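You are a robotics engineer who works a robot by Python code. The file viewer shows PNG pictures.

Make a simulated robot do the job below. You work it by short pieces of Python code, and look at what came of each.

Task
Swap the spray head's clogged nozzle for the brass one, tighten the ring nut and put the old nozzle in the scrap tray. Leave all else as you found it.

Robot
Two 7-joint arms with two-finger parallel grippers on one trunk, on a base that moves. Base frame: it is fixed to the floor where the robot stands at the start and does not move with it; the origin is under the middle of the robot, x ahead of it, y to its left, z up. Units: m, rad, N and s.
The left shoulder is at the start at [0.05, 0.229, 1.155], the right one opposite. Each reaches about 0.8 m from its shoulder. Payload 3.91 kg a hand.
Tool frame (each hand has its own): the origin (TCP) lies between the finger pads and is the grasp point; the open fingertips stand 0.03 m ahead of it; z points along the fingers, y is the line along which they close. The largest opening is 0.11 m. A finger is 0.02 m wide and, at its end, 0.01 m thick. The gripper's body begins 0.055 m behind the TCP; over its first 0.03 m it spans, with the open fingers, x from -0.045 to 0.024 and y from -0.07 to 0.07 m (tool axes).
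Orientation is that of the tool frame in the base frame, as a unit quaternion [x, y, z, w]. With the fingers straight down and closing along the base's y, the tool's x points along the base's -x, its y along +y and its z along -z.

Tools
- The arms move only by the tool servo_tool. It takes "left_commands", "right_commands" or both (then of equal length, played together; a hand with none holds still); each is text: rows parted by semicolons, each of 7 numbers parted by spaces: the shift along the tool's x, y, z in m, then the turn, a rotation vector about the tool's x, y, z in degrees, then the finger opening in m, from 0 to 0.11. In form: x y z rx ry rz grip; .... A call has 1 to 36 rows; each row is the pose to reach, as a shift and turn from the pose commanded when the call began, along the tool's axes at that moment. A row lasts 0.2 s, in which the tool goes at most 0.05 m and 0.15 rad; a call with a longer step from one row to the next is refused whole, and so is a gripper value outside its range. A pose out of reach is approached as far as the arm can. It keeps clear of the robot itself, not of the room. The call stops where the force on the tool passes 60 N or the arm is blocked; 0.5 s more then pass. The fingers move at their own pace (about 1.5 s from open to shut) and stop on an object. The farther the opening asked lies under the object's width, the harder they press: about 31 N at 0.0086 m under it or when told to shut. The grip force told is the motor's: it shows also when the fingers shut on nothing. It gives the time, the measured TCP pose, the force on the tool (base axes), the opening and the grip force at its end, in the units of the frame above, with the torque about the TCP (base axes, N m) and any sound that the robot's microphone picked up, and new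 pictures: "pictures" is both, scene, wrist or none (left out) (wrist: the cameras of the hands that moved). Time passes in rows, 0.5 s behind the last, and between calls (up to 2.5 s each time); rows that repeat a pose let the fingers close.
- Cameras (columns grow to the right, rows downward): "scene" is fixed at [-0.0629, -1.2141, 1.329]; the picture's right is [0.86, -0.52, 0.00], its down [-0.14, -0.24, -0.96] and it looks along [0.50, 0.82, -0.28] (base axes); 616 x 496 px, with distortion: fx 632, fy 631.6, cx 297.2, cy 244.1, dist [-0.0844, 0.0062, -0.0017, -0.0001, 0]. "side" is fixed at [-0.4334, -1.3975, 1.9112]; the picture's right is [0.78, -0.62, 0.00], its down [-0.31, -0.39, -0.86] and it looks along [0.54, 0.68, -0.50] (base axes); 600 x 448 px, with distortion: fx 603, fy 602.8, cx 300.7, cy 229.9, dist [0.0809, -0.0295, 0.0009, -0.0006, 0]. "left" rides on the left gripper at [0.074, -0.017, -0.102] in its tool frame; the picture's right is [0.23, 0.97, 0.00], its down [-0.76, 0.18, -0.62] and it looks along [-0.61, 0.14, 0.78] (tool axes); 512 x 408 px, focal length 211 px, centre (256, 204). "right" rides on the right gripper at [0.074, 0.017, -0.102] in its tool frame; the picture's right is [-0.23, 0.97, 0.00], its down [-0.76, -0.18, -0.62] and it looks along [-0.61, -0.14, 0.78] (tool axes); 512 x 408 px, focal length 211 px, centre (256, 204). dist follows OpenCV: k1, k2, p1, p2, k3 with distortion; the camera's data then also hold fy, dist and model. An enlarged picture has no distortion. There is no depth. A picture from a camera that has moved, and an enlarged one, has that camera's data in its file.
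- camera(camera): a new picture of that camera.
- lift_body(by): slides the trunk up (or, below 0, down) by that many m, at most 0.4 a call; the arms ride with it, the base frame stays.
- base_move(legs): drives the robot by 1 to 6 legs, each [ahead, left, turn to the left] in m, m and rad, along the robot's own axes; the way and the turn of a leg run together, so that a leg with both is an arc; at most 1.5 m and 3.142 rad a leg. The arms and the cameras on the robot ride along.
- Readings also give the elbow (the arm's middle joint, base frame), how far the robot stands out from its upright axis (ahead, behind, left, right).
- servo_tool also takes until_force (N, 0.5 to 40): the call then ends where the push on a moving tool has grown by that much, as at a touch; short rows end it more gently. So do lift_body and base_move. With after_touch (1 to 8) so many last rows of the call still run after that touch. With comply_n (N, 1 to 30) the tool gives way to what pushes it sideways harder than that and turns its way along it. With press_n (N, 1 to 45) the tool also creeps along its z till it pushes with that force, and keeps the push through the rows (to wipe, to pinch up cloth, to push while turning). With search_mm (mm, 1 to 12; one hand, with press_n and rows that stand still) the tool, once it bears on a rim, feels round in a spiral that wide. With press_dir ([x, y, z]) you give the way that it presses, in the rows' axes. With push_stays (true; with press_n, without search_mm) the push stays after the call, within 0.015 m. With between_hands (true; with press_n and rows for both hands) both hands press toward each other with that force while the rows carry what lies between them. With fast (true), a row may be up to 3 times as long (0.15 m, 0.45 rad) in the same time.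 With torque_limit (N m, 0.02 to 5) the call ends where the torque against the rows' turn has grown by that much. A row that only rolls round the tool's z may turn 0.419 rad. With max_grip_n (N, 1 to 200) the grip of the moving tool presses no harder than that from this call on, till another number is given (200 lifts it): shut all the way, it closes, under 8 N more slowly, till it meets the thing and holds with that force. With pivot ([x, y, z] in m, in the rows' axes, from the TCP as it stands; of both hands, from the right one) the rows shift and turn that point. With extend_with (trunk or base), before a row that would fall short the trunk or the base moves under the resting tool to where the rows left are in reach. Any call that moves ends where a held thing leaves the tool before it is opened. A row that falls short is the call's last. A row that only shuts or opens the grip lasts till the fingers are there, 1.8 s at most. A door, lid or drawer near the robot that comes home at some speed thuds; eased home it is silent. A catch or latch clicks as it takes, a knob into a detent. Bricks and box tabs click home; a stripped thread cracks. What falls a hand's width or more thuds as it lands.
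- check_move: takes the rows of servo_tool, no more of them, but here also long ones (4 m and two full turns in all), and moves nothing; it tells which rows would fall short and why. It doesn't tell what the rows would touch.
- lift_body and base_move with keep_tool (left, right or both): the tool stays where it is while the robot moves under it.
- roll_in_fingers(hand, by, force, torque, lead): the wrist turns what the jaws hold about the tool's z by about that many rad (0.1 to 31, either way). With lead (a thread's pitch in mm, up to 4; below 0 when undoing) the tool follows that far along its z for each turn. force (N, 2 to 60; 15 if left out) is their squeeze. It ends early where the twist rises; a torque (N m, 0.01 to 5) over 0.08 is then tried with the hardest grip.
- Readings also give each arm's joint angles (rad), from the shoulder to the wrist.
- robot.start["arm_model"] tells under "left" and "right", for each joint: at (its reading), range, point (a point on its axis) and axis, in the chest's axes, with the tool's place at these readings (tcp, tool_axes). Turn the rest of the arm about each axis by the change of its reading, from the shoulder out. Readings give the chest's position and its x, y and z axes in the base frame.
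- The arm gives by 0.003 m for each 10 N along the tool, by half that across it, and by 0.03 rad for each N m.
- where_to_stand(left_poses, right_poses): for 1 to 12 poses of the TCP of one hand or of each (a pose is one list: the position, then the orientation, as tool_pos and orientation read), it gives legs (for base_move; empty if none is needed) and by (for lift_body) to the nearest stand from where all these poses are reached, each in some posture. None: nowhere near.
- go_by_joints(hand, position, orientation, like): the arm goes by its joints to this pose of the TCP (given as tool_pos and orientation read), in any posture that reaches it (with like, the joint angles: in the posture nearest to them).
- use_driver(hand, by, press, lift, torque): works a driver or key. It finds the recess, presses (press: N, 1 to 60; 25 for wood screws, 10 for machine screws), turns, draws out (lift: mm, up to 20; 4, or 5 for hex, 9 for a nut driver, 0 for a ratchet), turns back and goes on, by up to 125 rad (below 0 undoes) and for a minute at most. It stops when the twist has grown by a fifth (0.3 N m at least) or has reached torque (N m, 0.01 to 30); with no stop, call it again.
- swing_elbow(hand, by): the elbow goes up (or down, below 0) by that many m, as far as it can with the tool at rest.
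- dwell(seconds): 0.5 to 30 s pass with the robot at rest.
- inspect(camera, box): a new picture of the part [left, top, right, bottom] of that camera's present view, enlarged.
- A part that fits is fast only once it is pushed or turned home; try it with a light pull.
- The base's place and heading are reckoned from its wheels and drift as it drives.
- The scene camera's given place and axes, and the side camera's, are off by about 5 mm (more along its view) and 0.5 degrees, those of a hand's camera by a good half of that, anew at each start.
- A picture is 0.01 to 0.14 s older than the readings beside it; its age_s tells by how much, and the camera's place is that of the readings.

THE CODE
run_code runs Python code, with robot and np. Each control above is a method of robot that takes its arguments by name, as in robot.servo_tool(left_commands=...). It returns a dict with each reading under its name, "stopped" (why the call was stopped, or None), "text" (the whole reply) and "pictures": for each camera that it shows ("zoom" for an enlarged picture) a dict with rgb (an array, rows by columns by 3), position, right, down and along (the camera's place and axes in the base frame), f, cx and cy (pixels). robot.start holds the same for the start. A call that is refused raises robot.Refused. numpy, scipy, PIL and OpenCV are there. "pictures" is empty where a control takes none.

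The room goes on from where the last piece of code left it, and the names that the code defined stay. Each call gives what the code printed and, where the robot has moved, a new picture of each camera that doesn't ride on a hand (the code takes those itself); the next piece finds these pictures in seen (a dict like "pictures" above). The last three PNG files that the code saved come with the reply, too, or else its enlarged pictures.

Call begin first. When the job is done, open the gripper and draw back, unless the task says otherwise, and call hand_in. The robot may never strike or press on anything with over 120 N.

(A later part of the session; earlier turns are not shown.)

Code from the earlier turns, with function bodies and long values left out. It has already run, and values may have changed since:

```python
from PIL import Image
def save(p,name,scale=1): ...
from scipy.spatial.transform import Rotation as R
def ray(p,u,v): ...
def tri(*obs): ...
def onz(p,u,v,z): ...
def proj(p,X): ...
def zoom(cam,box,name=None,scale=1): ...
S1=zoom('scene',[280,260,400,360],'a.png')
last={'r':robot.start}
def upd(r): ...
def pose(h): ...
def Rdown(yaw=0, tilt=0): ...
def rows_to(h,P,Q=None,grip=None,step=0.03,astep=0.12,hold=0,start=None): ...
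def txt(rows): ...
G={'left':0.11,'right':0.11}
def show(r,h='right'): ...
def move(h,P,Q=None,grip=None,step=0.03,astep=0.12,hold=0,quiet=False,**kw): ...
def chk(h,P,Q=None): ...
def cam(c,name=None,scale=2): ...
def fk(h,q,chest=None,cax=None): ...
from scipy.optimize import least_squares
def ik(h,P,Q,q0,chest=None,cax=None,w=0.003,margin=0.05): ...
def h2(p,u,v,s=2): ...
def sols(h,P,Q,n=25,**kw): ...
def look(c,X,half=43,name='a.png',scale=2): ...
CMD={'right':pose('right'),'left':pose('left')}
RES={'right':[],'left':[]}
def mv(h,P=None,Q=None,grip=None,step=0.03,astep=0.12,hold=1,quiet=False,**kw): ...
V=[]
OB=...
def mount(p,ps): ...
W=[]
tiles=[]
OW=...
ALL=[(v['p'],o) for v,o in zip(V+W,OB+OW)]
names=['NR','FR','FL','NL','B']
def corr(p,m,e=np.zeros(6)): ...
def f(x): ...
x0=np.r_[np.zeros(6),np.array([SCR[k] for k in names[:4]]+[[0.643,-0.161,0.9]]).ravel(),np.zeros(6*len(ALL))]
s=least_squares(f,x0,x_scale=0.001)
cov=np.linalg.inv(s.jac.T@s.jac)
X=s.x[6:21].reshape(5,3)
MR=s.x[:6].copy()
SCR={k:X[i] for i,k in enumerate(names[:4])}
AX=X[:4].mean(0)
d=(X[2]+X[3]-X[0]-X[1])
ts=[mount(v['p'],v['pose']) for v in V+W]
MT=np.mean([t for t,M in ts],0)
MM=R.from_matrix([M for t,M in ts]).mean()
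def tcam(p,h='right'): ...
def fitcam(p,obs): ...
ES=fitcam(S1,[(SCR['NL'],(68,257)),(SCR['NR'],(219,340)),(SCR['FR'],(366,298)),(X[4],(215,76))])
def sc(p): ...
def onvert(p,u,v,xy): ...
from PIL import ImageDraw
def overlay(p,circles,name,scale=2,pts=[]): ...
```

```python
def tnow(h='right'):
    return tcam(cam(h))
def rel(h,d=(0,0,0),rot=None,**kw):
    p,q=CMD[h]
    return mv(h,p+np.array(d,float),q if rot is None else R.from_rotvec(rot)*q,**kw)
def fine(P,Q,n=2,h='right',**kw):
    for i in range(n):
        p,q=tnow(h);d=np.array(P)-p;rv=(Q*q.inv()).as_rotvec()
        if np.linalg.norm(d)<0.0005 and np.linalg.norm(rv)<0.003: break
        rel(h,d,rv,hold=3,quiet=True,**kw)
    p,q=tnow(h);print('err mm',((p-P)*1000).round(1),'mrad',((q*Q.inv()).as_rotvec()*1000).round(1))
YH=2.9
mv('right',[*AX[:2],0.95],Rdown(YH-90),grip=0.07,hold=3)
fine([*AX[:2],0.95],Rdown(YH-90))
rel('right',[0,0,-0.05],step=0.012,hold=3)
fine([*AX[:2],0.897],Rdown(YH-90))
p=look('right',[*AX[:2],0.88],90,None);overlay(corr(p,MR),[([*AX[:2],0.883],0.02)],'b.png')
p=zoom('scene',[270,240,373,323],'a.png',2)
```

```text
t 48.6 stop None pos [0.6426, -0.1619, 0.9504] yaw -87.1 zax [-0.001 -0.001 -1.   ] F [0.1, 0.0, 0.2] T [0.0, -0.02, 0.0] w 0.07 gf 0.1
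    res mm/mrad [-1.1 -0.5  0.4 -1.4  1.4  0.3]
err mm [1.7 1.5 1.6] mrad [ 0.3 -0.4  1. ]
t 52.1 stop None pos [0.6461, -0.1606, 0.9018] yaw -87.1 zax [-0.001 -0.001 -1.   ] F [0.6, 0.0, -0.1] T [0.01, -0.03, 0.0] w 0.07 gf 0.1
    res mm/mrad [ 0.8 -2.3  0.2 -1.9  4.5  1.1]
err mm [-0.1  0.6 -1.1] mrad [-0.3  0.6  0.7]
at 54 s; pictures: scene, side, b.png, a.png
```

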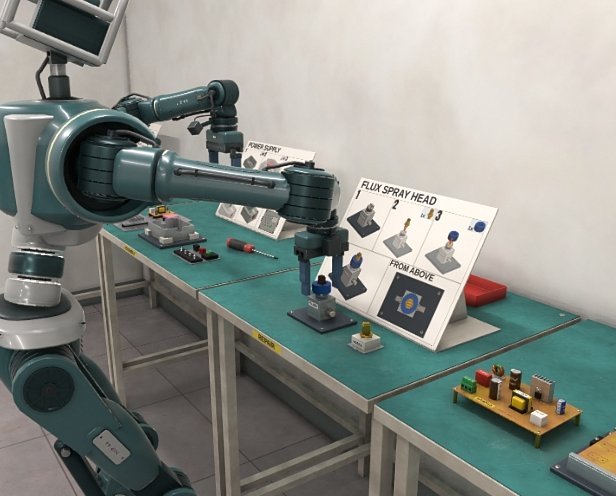

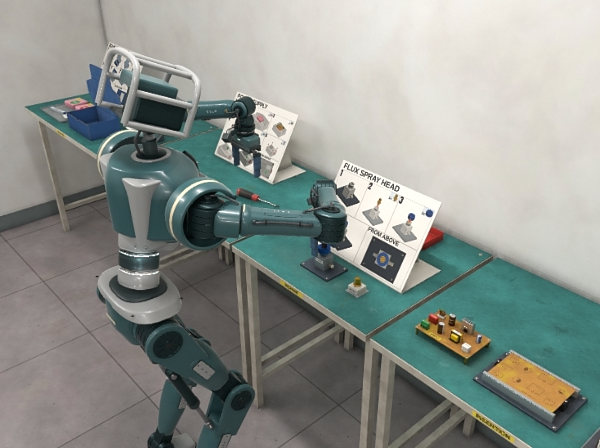

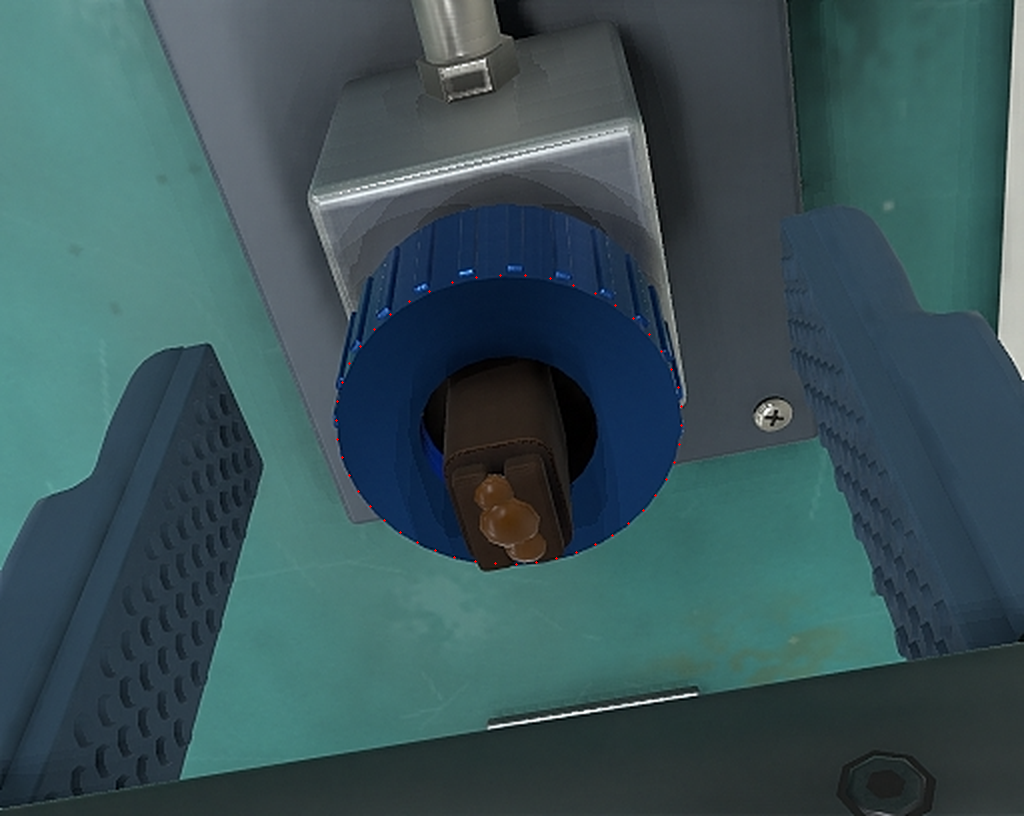

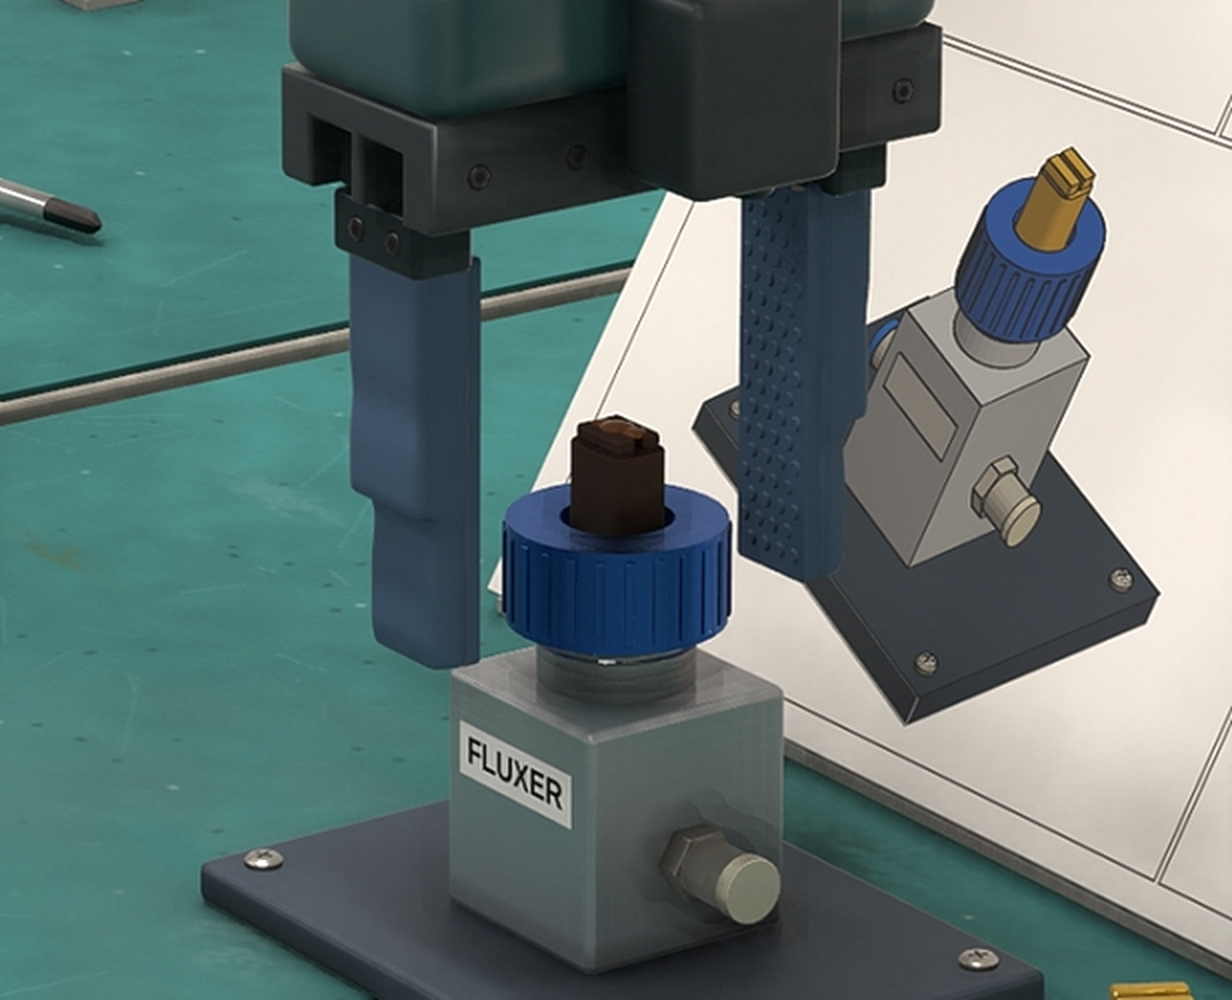

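```python
rel('right',[0,0,-0.001],grip=0.048,hold=3)
r=mv('right',grip=0.0,hold=8,max_grip_n=15)
r=upd(robot.dwell(seconds=1));print(r['text'])
print(tnow()[0])
p=look('right',[*AX[:2],0.88],90,'b.png')
```

```text
t 55.3 stop None pos [0.644, -0.1593, 0.8951] yaw -87.2 zax [ 0.007 -0.004 -1.   ] F [0.3, -0.1, 0.2] T [0.02, 0.01, 0.0] w 0.048 gf 0.0
    res mm/mrad [-0.4  0.2 -0.4 -3.8 -2.  -0.4]
t 57.9 stop None pos [0.6445, -0.1594, 0.8951] yaw -87.0 zax [ 0.004  0.004 -1.   ] F [1.8, 2.6, 0.0] T [0.04, -0.11, -0.02] w 0.0395 gf 14.3
    res mm/mrad [ 0.1  0.1 -0.4  4.6  1.   3.9]
t: 58.9
left_tool_pos: [0.5803, 0.1694, 1.0802]
left_orientation: [-0.001, 1.0, -0.001, -0.004]
left_wrist_force: [-0.4, 0.8, -0.2]
left_mean force: [0.0, -0.04, 0.11]
left_torque: [0.0, -0.03, 0.0]
left_gripper_width: 0.1102
left_grasp_force: 0.0
left_joint angles: [1.679, 0.752, -1.412, 1.855, -1.421, 1.772, -2.012]
left_elbow: [0.4371, 0.4273, 1.2079]
right_tool_pos: [0.6445, -0.1594, 0.8951]
right_orientation: [0.688, 0.725, 0.004, 0.001]
right_wrist_force: [2.0, 1.9, -0.1]
right_mean force: [1.58, 2.1, 0.21]
right_torque: [0.05, -0.13, 0.01]
right_gripper_width: 0.0395
right_grasp_force: 14.1
right_joint angles: [1.405, 0.614, -1.628, 1.567, -1.709, 1.414, -0.66]
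right_elbow: [0.4588, -0.3936, 1.1342]
trunk travel left (down, up): [-0.395, 0.108]
robot x, y, heading: [0.1519, 0.0009, -0.004]
stands out: [0.553, 0.295, 0.491, 0.455]
chest position: [0.1497, 0.0012, 1.1784]
chest axes: [[1.0, -0.0037, -0.0001], [0.0037, 1.0, -0.0002], [0.0001, 0.0002, 1.0]]
[ 0.64457355 -0.16027922  0.89700796]
at 59 s; pictures: scene, side, b.png
```

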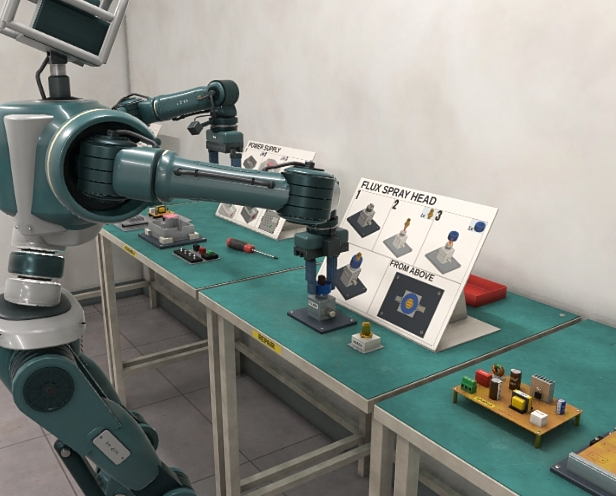

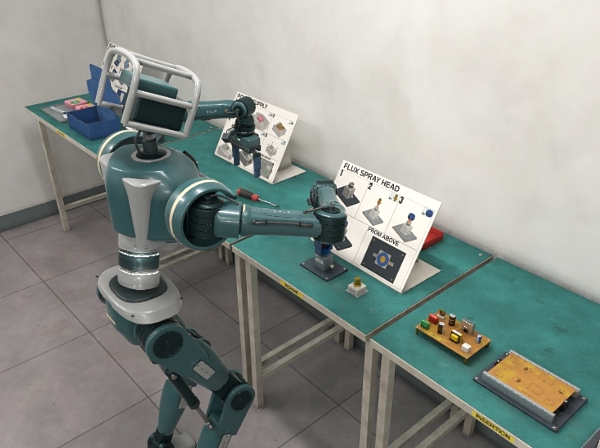

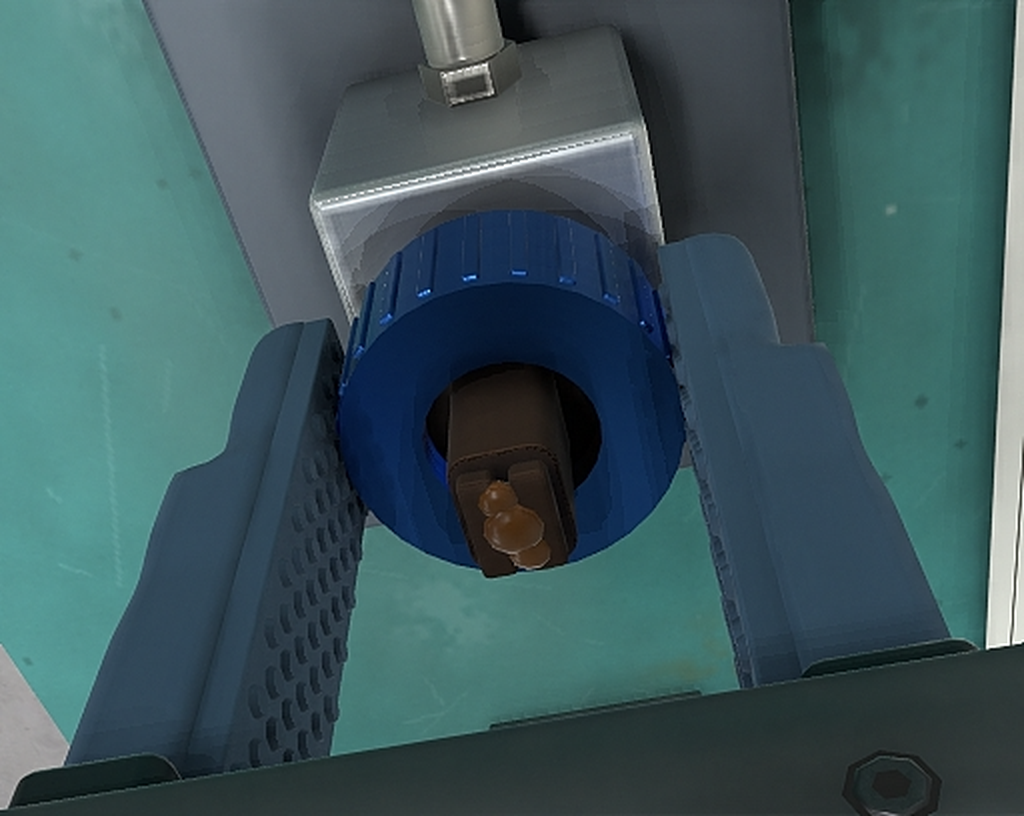

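```python
NUT0=CMD['right']
mv('right',grip=0.0,hold=4,max_grip_n=200)
for a in [2,2,3,5,8,15]:
    r=rel('right',rot=[0,0,np.radians(a)],astep=0.05,hold=1,torque_limit=2.0)
    if r['stopped']: break
p=look('right',[*AX[:2],0.88],90,'b.png')
```

```text
t 60.0 stop None pos [0.6445, -0.1594, 0.8951] yaw -87.0 zax [ 0.007  0.004 -1.   ] F [1.2, 2.2, -0.6] T [0.02, -0.02, -0.02] w 0.0392 gf 29.8
    res mm/mrad [ 0.1  0.1 -0.4  4.6 -1.8  3.9]
t 60.5 stop None pos [0.6445, -0.1594, 0.8951] yaw -86.1 zax [ 0.006  0.003 -1.   ] F [0.2, 2.0, 0.9] T [-0.02, -0.02, -0.36] w 0.0392 gf 30.3
    res mm/mrad [  0.1   0.1  -0.4   3.2  -0.4 -15.5]
t 61.0 stop None pos [0.6444, -0.1596, 0.8951] yaw -84.0 zax [ 0.004  0.004 -1.   ] F [1.1, 1.8, 0.4] T [0.0, 0.01, -0.36] w 0.0392 gf 30.2
    res mm/mrad [  0.   -0.1  -0.4   4.4   1.2 -13.5]
t 62.3 stop None pos [0.6458, -0.1607, 0.8947] yaw -80.8 zax [ 0.002 -0.001 -1.   ] F [5.4, -1.8, -3.3] T [0.0, 0.01, -0.26] w 0.0391 gf 29.7
    res mm/mrad [ 1.4 -1.2 -0.8 -1.7  3.6 -9.3]
t 63.0 stop None pos [0.6436, -0.1597, 0.8945] yaw -75.8 zax [ 0.004 -0.001 -1.   ] F [3.7, -0.6, -0.5] T [-0.01, -0.04, -0.18] w 0.0392 gf 28.6
    res mm/mrad [-0.8 -0.2 -1.  -1.7  0.7 -9.7]
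t 64.0 stop None pos [0.6434, -0.1588, 0.8958] yaw -67.7 zax [ 0.007  0.003 -1.   ] F [1.7, 0.7, -0.9] T [-0.01, 0.0, -0.34] w 0.0384 gf 27.0
    res mm/mrad [-1.   0.7  0.3  1.3 -1.7 -7.7]
t 65.6 stop None pos [0.643, -0.1592, 0.8959] yaw -52.2 zax [ 0.003  0.005 -1.   ] F [-2.2, 1.2, -0.3] T [0.01, -0.06, -0.16] w 0.0384 gf 26.7
    res mm/mrad [-1.4  0.3  0.4  2.6  1.7  0.3]
at 66 s; pictures: scene, side, b.png
```

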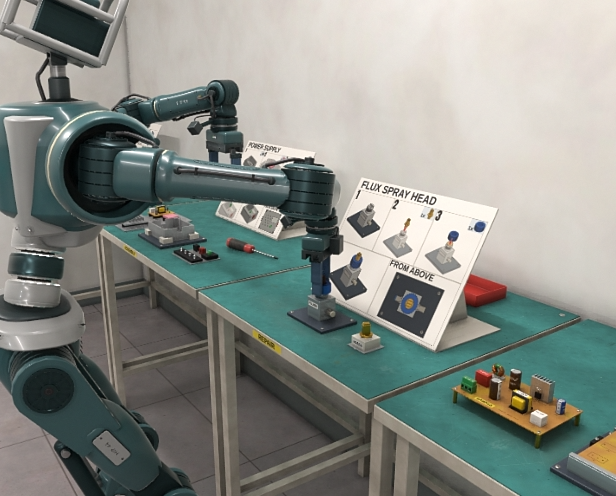

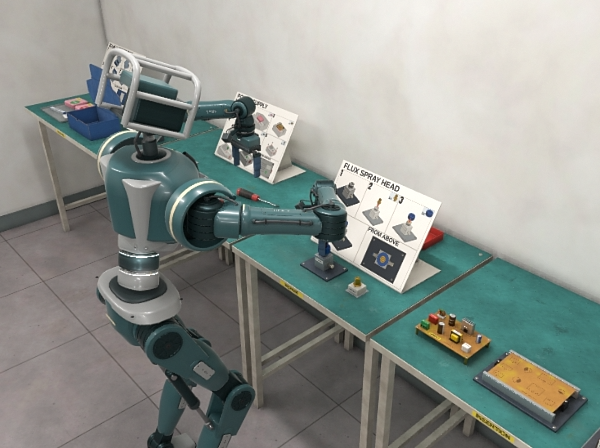

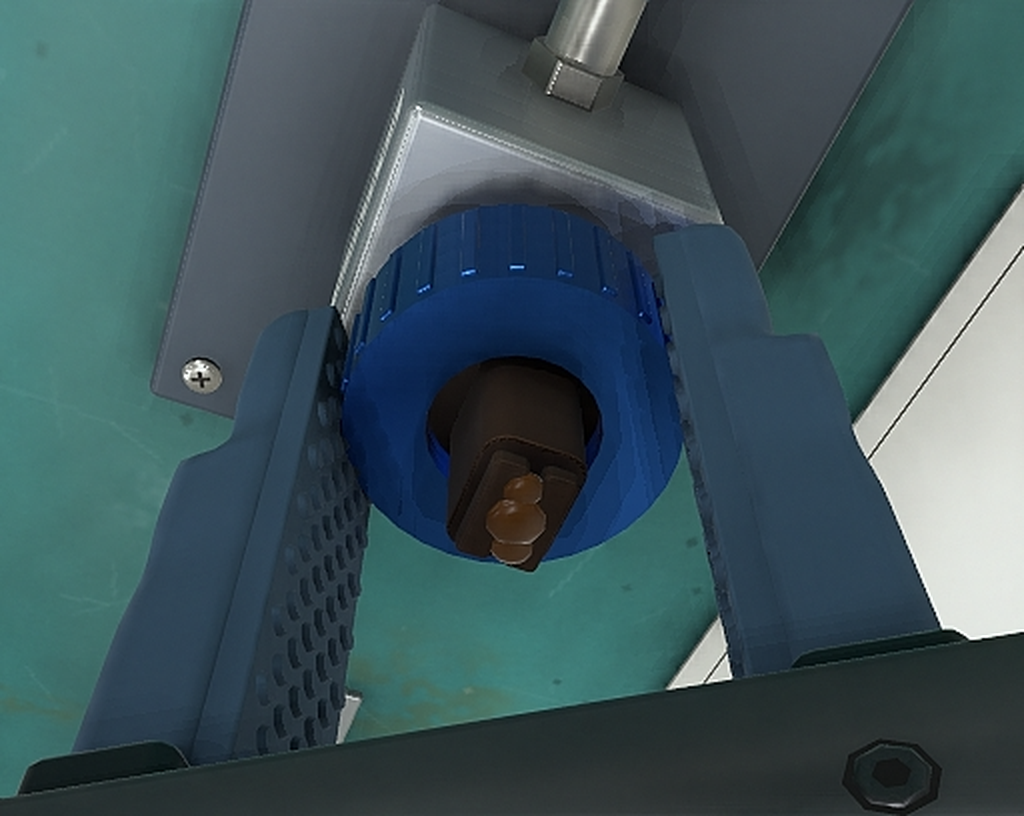

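```python
for a in [25,30]:
    r=rel('right',[0,0,0.002*a/360],rot=[0,0,np.radians(a)],astep=0.1,hold=1,torque_limit=1.5)
r=mv('right',grip=0.05,hold=5)
r=rel('right',rot=[0,0,np.radians(-90)],astep=0.14,hold=2)
N1=zoom('scene',[270,240,373,323],'a.png',2)
p=look('right',[*AX[:2],0.88],90,'b.png')
```

```text
t 67.0 stop None pos [0.6429, -0.1601, 0.8952] yaw -27.1 zax [ 0.002  0.008 -1.   ] F [-0.6, -0.3, -2.8] T [0.03, -0.06, -0.02] w 0.0384 gf 27.1
    res mm/mrad [-1.5 -0.6 -0.4  3.4  0.9  2.7]
t 68.5 stop None pos [0.6416, -0.1608, 0.8958] yaw 2.7 zax [-0.008  0.008 -1.   ] F [-6.2, -3.9, -1.6] T [0.1, -0.1, -0.05] w 0.0384 gf 27.5
    res mm/mrad [-2.8 -1.3  0.   2.7  8.4 -0.4]
t 71.0 stop None pos [0.643, -0.161, 0.8946] yaw 2.7 zax [-0.004  0.006 -1.   ] F [-0.1, 0.7, 0.6] T [0.01, 0.0, 0.01] w 0.0504 gf 0.1
    res mm/mrad [-1.4 -1.5 -1.2  0.8  4.4 -0.4]
t 74.0 stop None pos [0.6434, -0.1613, 0.8953] yaw -87.2 zax [ 0.  0. -1.] F [0.0, 0.6, -0.2] T [0.02, -0.01, 0.05] w 0.0504 gf 0.1
    res mm/mrad [-1.  -1.8 -0.5  0.2  5.1 -0.3]
at 74 s; pictures: scene, side, a.png, b.png
```

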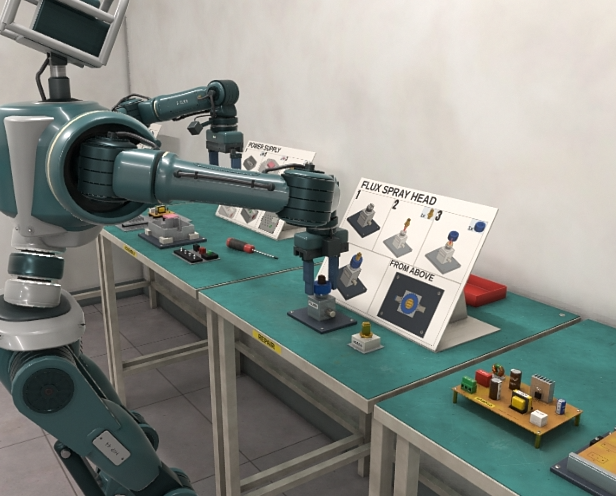

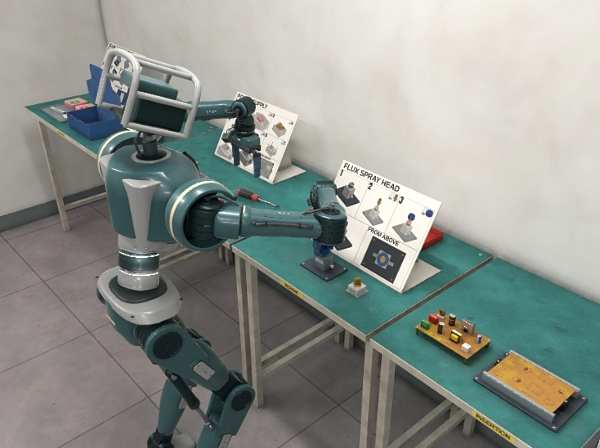

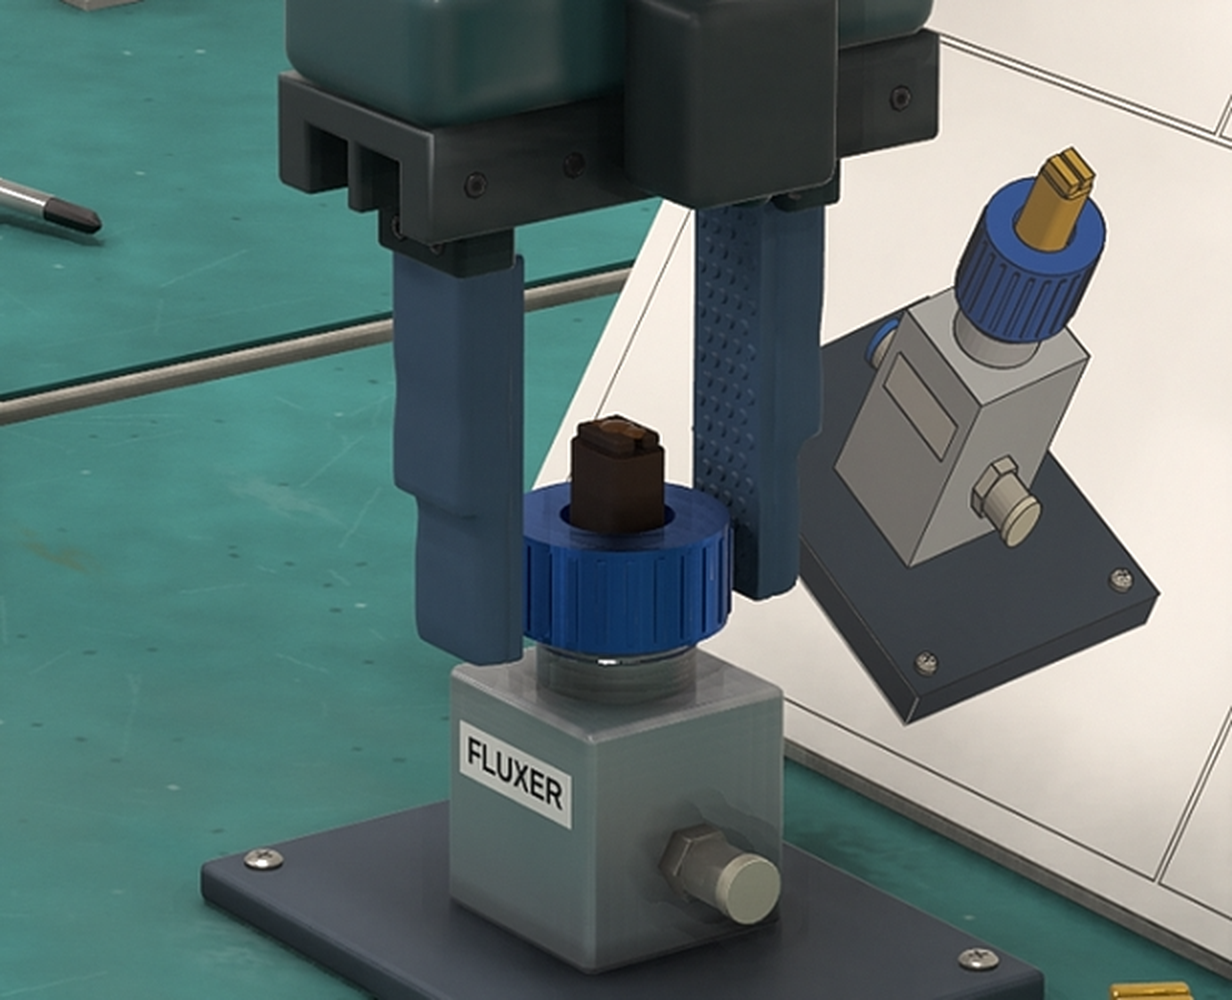

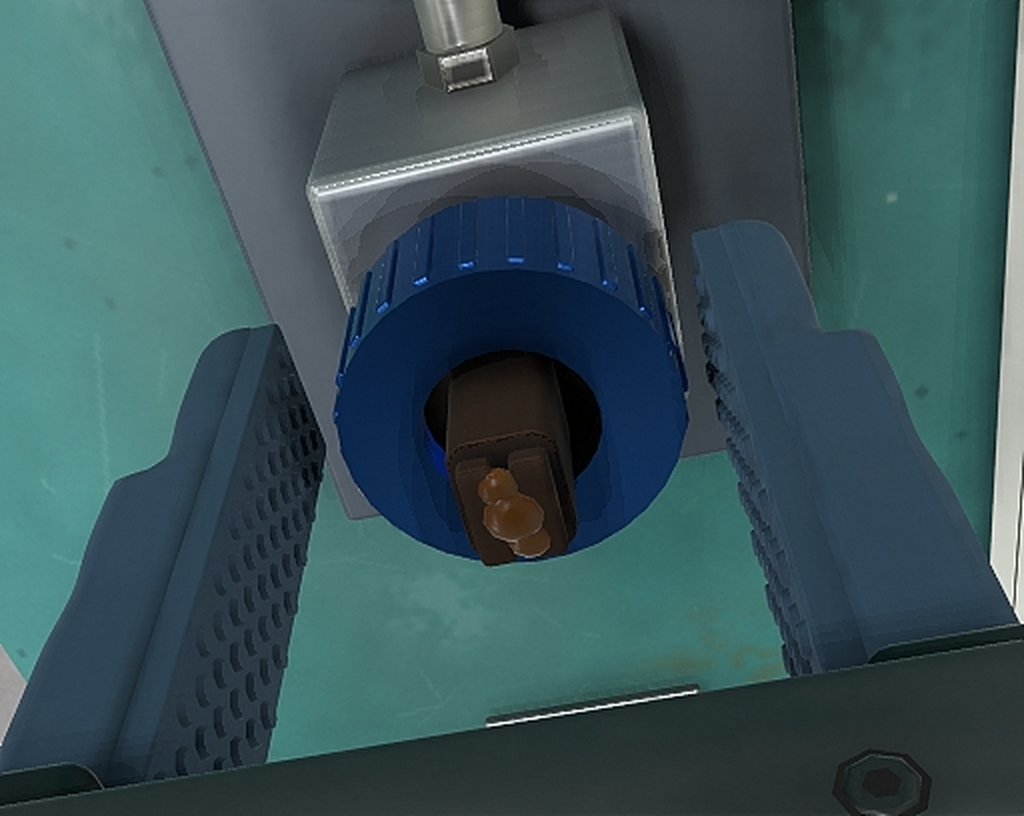

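```python
r=upd(robot.roll_in_fingers(hand='right',by=-6.28,force=15,lead=-1.5));print(r['text'])
N2=zoom('scene',[270,240,373,323],'a.png',2)
p=look('right',[*AX[:2],0.88],90,'b.png')
```

```text
t: 108.2
left_tool_pos: [0.5811, 0.1676, 1.0804]
left_orientation: [-0.001, 1.0, -0.001, -0.004]
left_wrist_force: [0.9, 0.6, -0.5]
left_mean force: [-0.07, 0.35, 0.0]
left_torque: [0.01, 0.05, -0.03]
left_gripper_width: 0.1102
left_grasp_force: 0.1
left_joint angles: [1.684, 0.752, -1.41, 1.852, -1.415, 1.777, -2.012]
left_elbow: [0.4394, 0.4279, 1.2043]
right_tool_pos: [0.6441, -0.1616, 0.8954]
right_orientation: [0.691, 0.722, 0.004, 0.001]
right_wrist_force: [-0.5, -0.1, -0.5]
right_mean force: [-0.18, 0.13, -0.2]
right_torque: [-0.01, -0.02, -0.04]
right_gripper_width: 0.0586
right_grasp_force: 0.0
right_joint angles: [1.314, 0.623, -1.487, 1.578, -1.782, 1.497, -0.665]
right_elbow: [0.4523, -0.3926, 1.1137]
trunk travel left (down, up): [-0.396, 0.107]
robot x, y, heading: [0.1519, 0.0009, -0.004]
stands out: [0.553, 0.295, 0.49, 0.458]
chest position: [0.1482, 0.0002, 1.1762]
chest axes: [[1.0, -0.0037, 0.0], [0.0037, 1.0, 0.0], [0.0, 0.0, 1.0]]
fingers rolled: -6.283
strokes: 4
at 108 s; pictures: scene, side, a.png, b.png
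```

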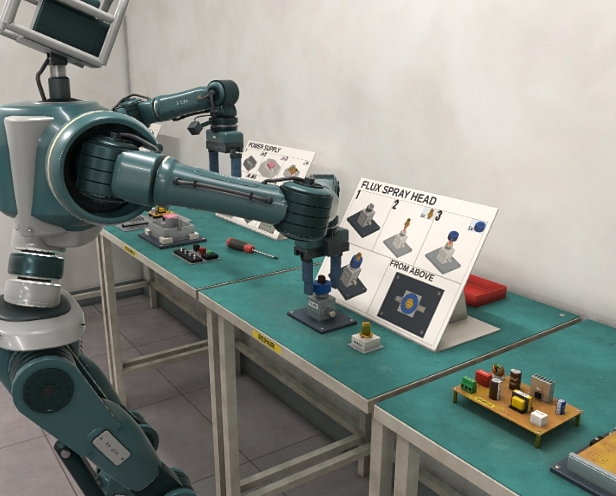

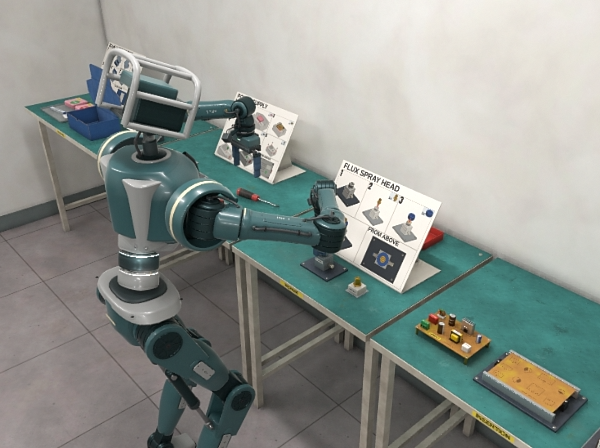

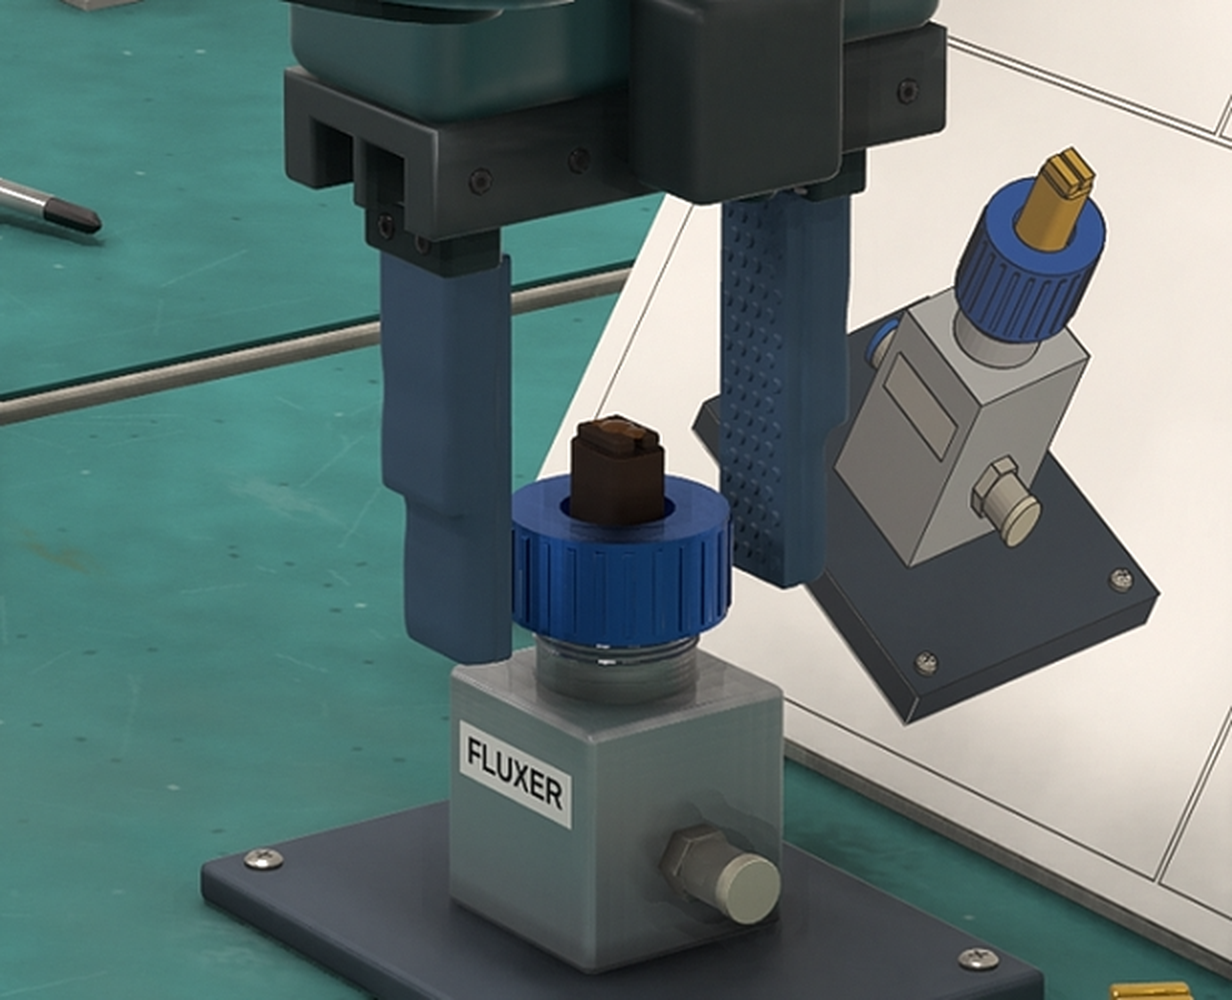

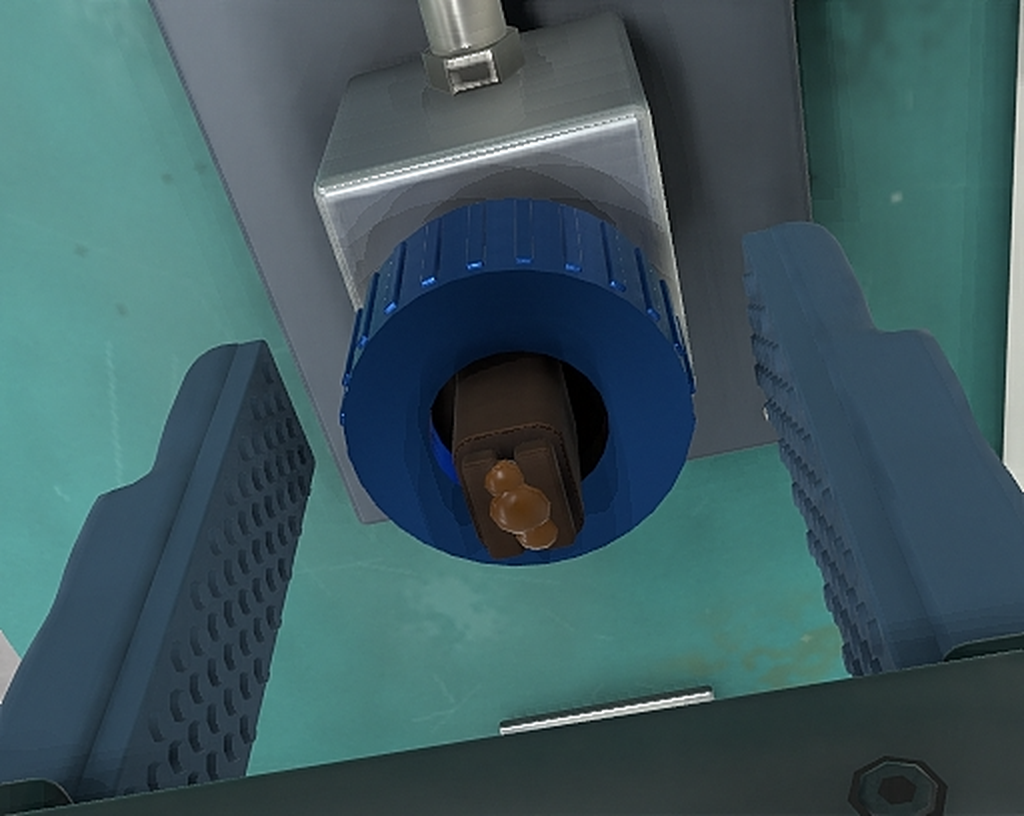

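```python
def extra(r): print([l for l in r['text'].split('\n') if not l.startswith(('left_','right_','chest','trunk','robot','stands'))])
r=upd(robot.roll_in_fingers(hand='right',by=-12.56,force=15,lead=-1.5));show(r);extra(r)
N3=zoom('scene',[270,240,373,323],'a.png',2)
p=look('right',[*AX[:2],0.88],90,'b.png')
```

```text
t 155.1 stop it has come off its thread and is still held pos [0.6446, -0.162, 0.9052] yaw 22.6 zax [ 0.002  0.009 -1.   ] F [0.7, -0.3, -0.2] T [0.0, -0.01, 0.0] w 0.0384 gf 15.1
['t: 155.1', 'fingers rolled: -11.345', 'strokes: 5', 'stopped: it has come off its thread and is still held']
at 155 s; pictures: scene, side, a.png, b.png
```

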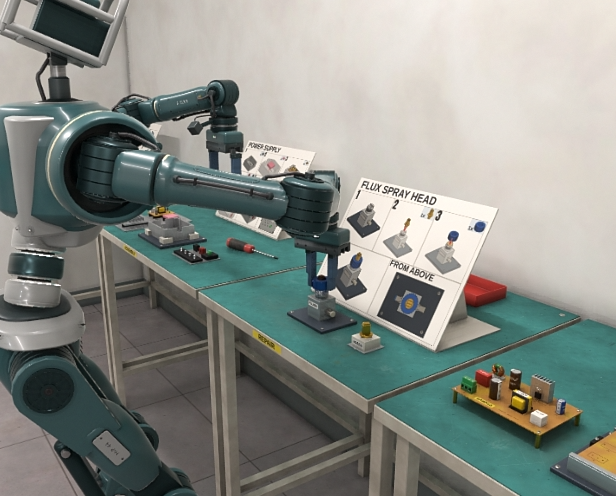

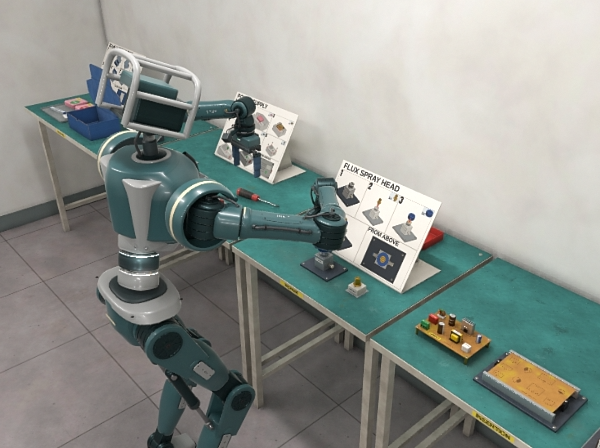

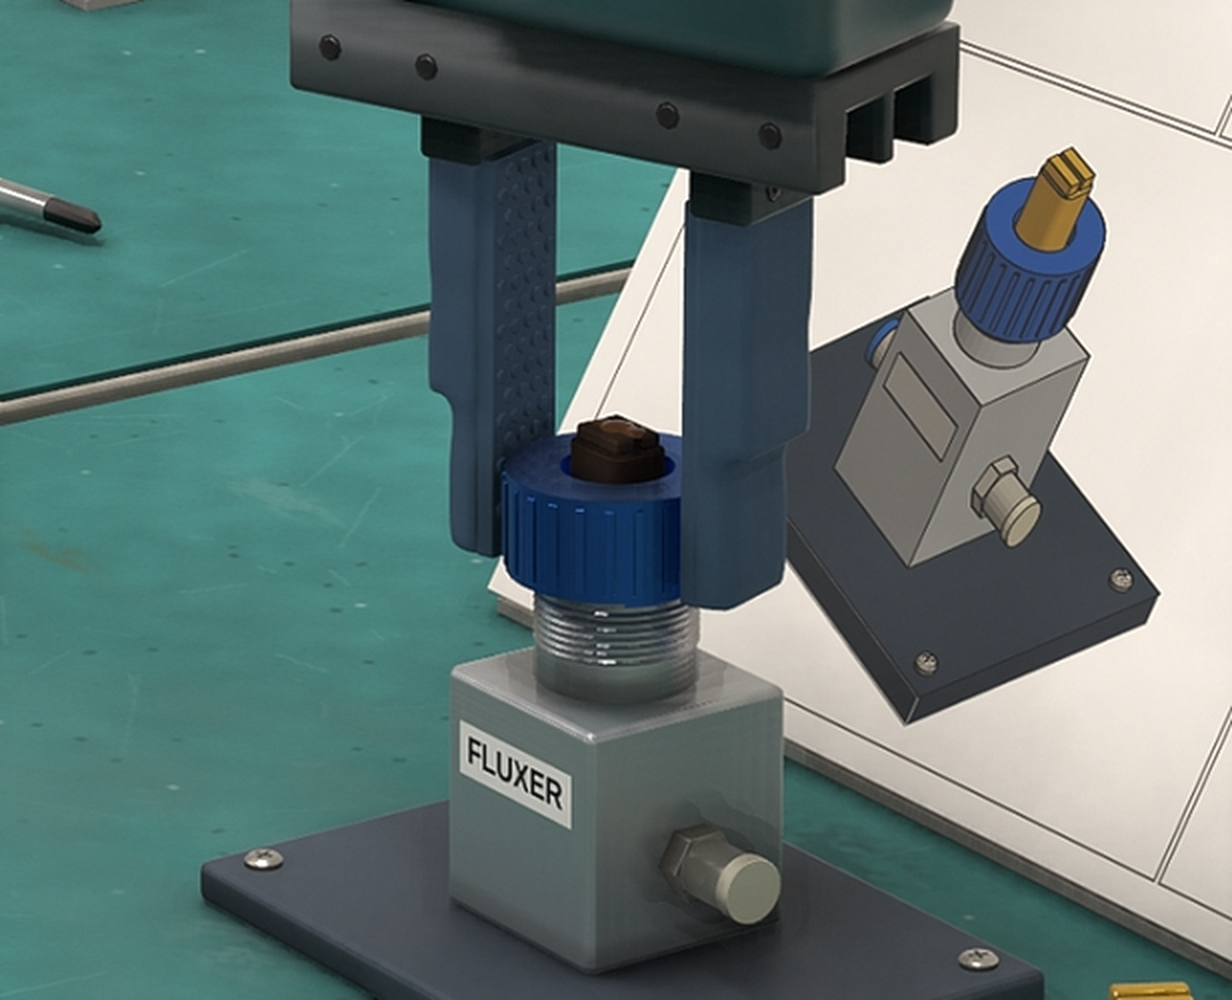

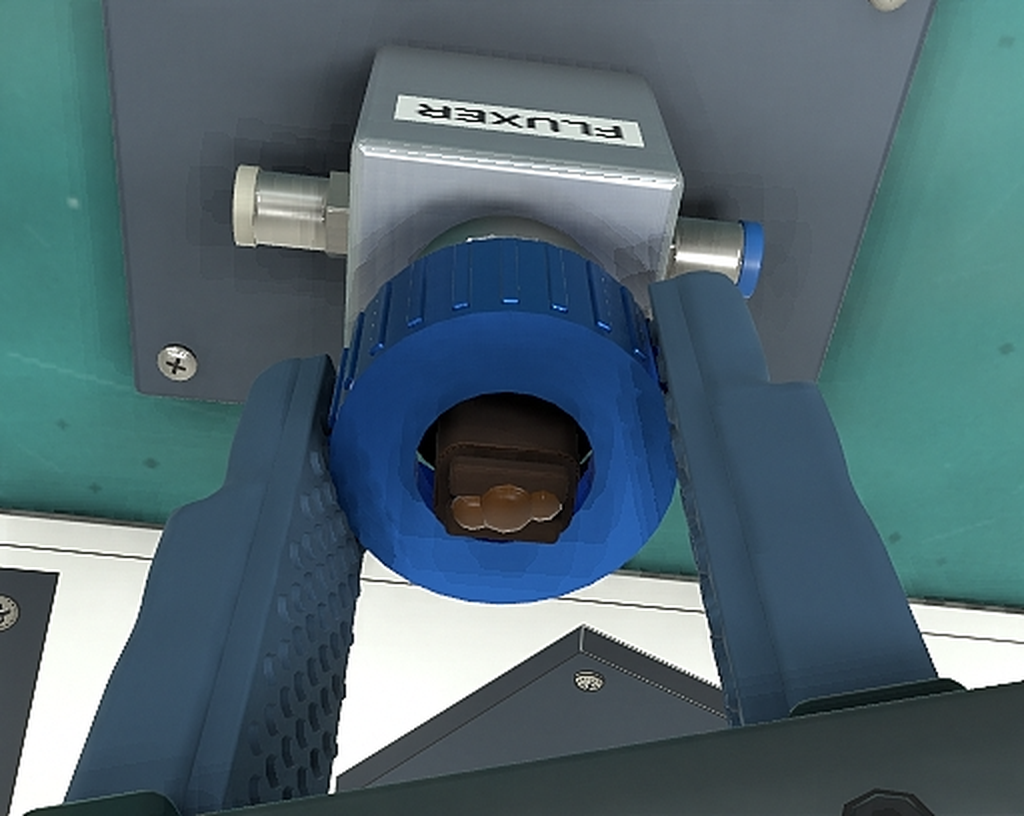

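```python
G['right']=0.0
NUT_OFF=dict(t=tnow(),pose=pose('right'),p=p,q=last['r']['right_joint angles']);print(NUT_OFF['t'][0])
CMD['right']=tnow()
r=rel('right',[0,0,0.012],step=0.003,until_force=6,max_grip_n=20)
if not r['stopped']: r=rel('right',[0,0,0.04],step=0.006,until_force=6)
N4=zoom('scene',[270,240,373,323],'a.png',2)
p=look('right',[*AX[:2],0.89],90,'b.png')
```

```text
[ 0.64363527 -0.1616295   0.90364509]
t 156.4 stop None pos [0.6444, -0.1618, 0.9166] yaw 22.6 zax [ 0.002  0.009 -1.   ] F [0.4, -0.2, -0.2] T [-0.02, 0.03, 0.02] w 0.0382 gf 18.2
    res mm/mrad [ 0.8 -0.2  1.   0.1  0.4  1. ]
t 158.4 stop None pos [0.6449, -0.1611, 0.957] yaw 22.6 zax [ 0.002  0.009 -1.   ] F [-0.3, -0.2, 0.3] T [-0.04, -0.02, -0.03] w 0.0382 gf 18.5
    res mm/mrad [1.3 0.5 1.4 0.1 0.4 1. ]
at 158 s; pictures: scene, side, a.png, b.png
```

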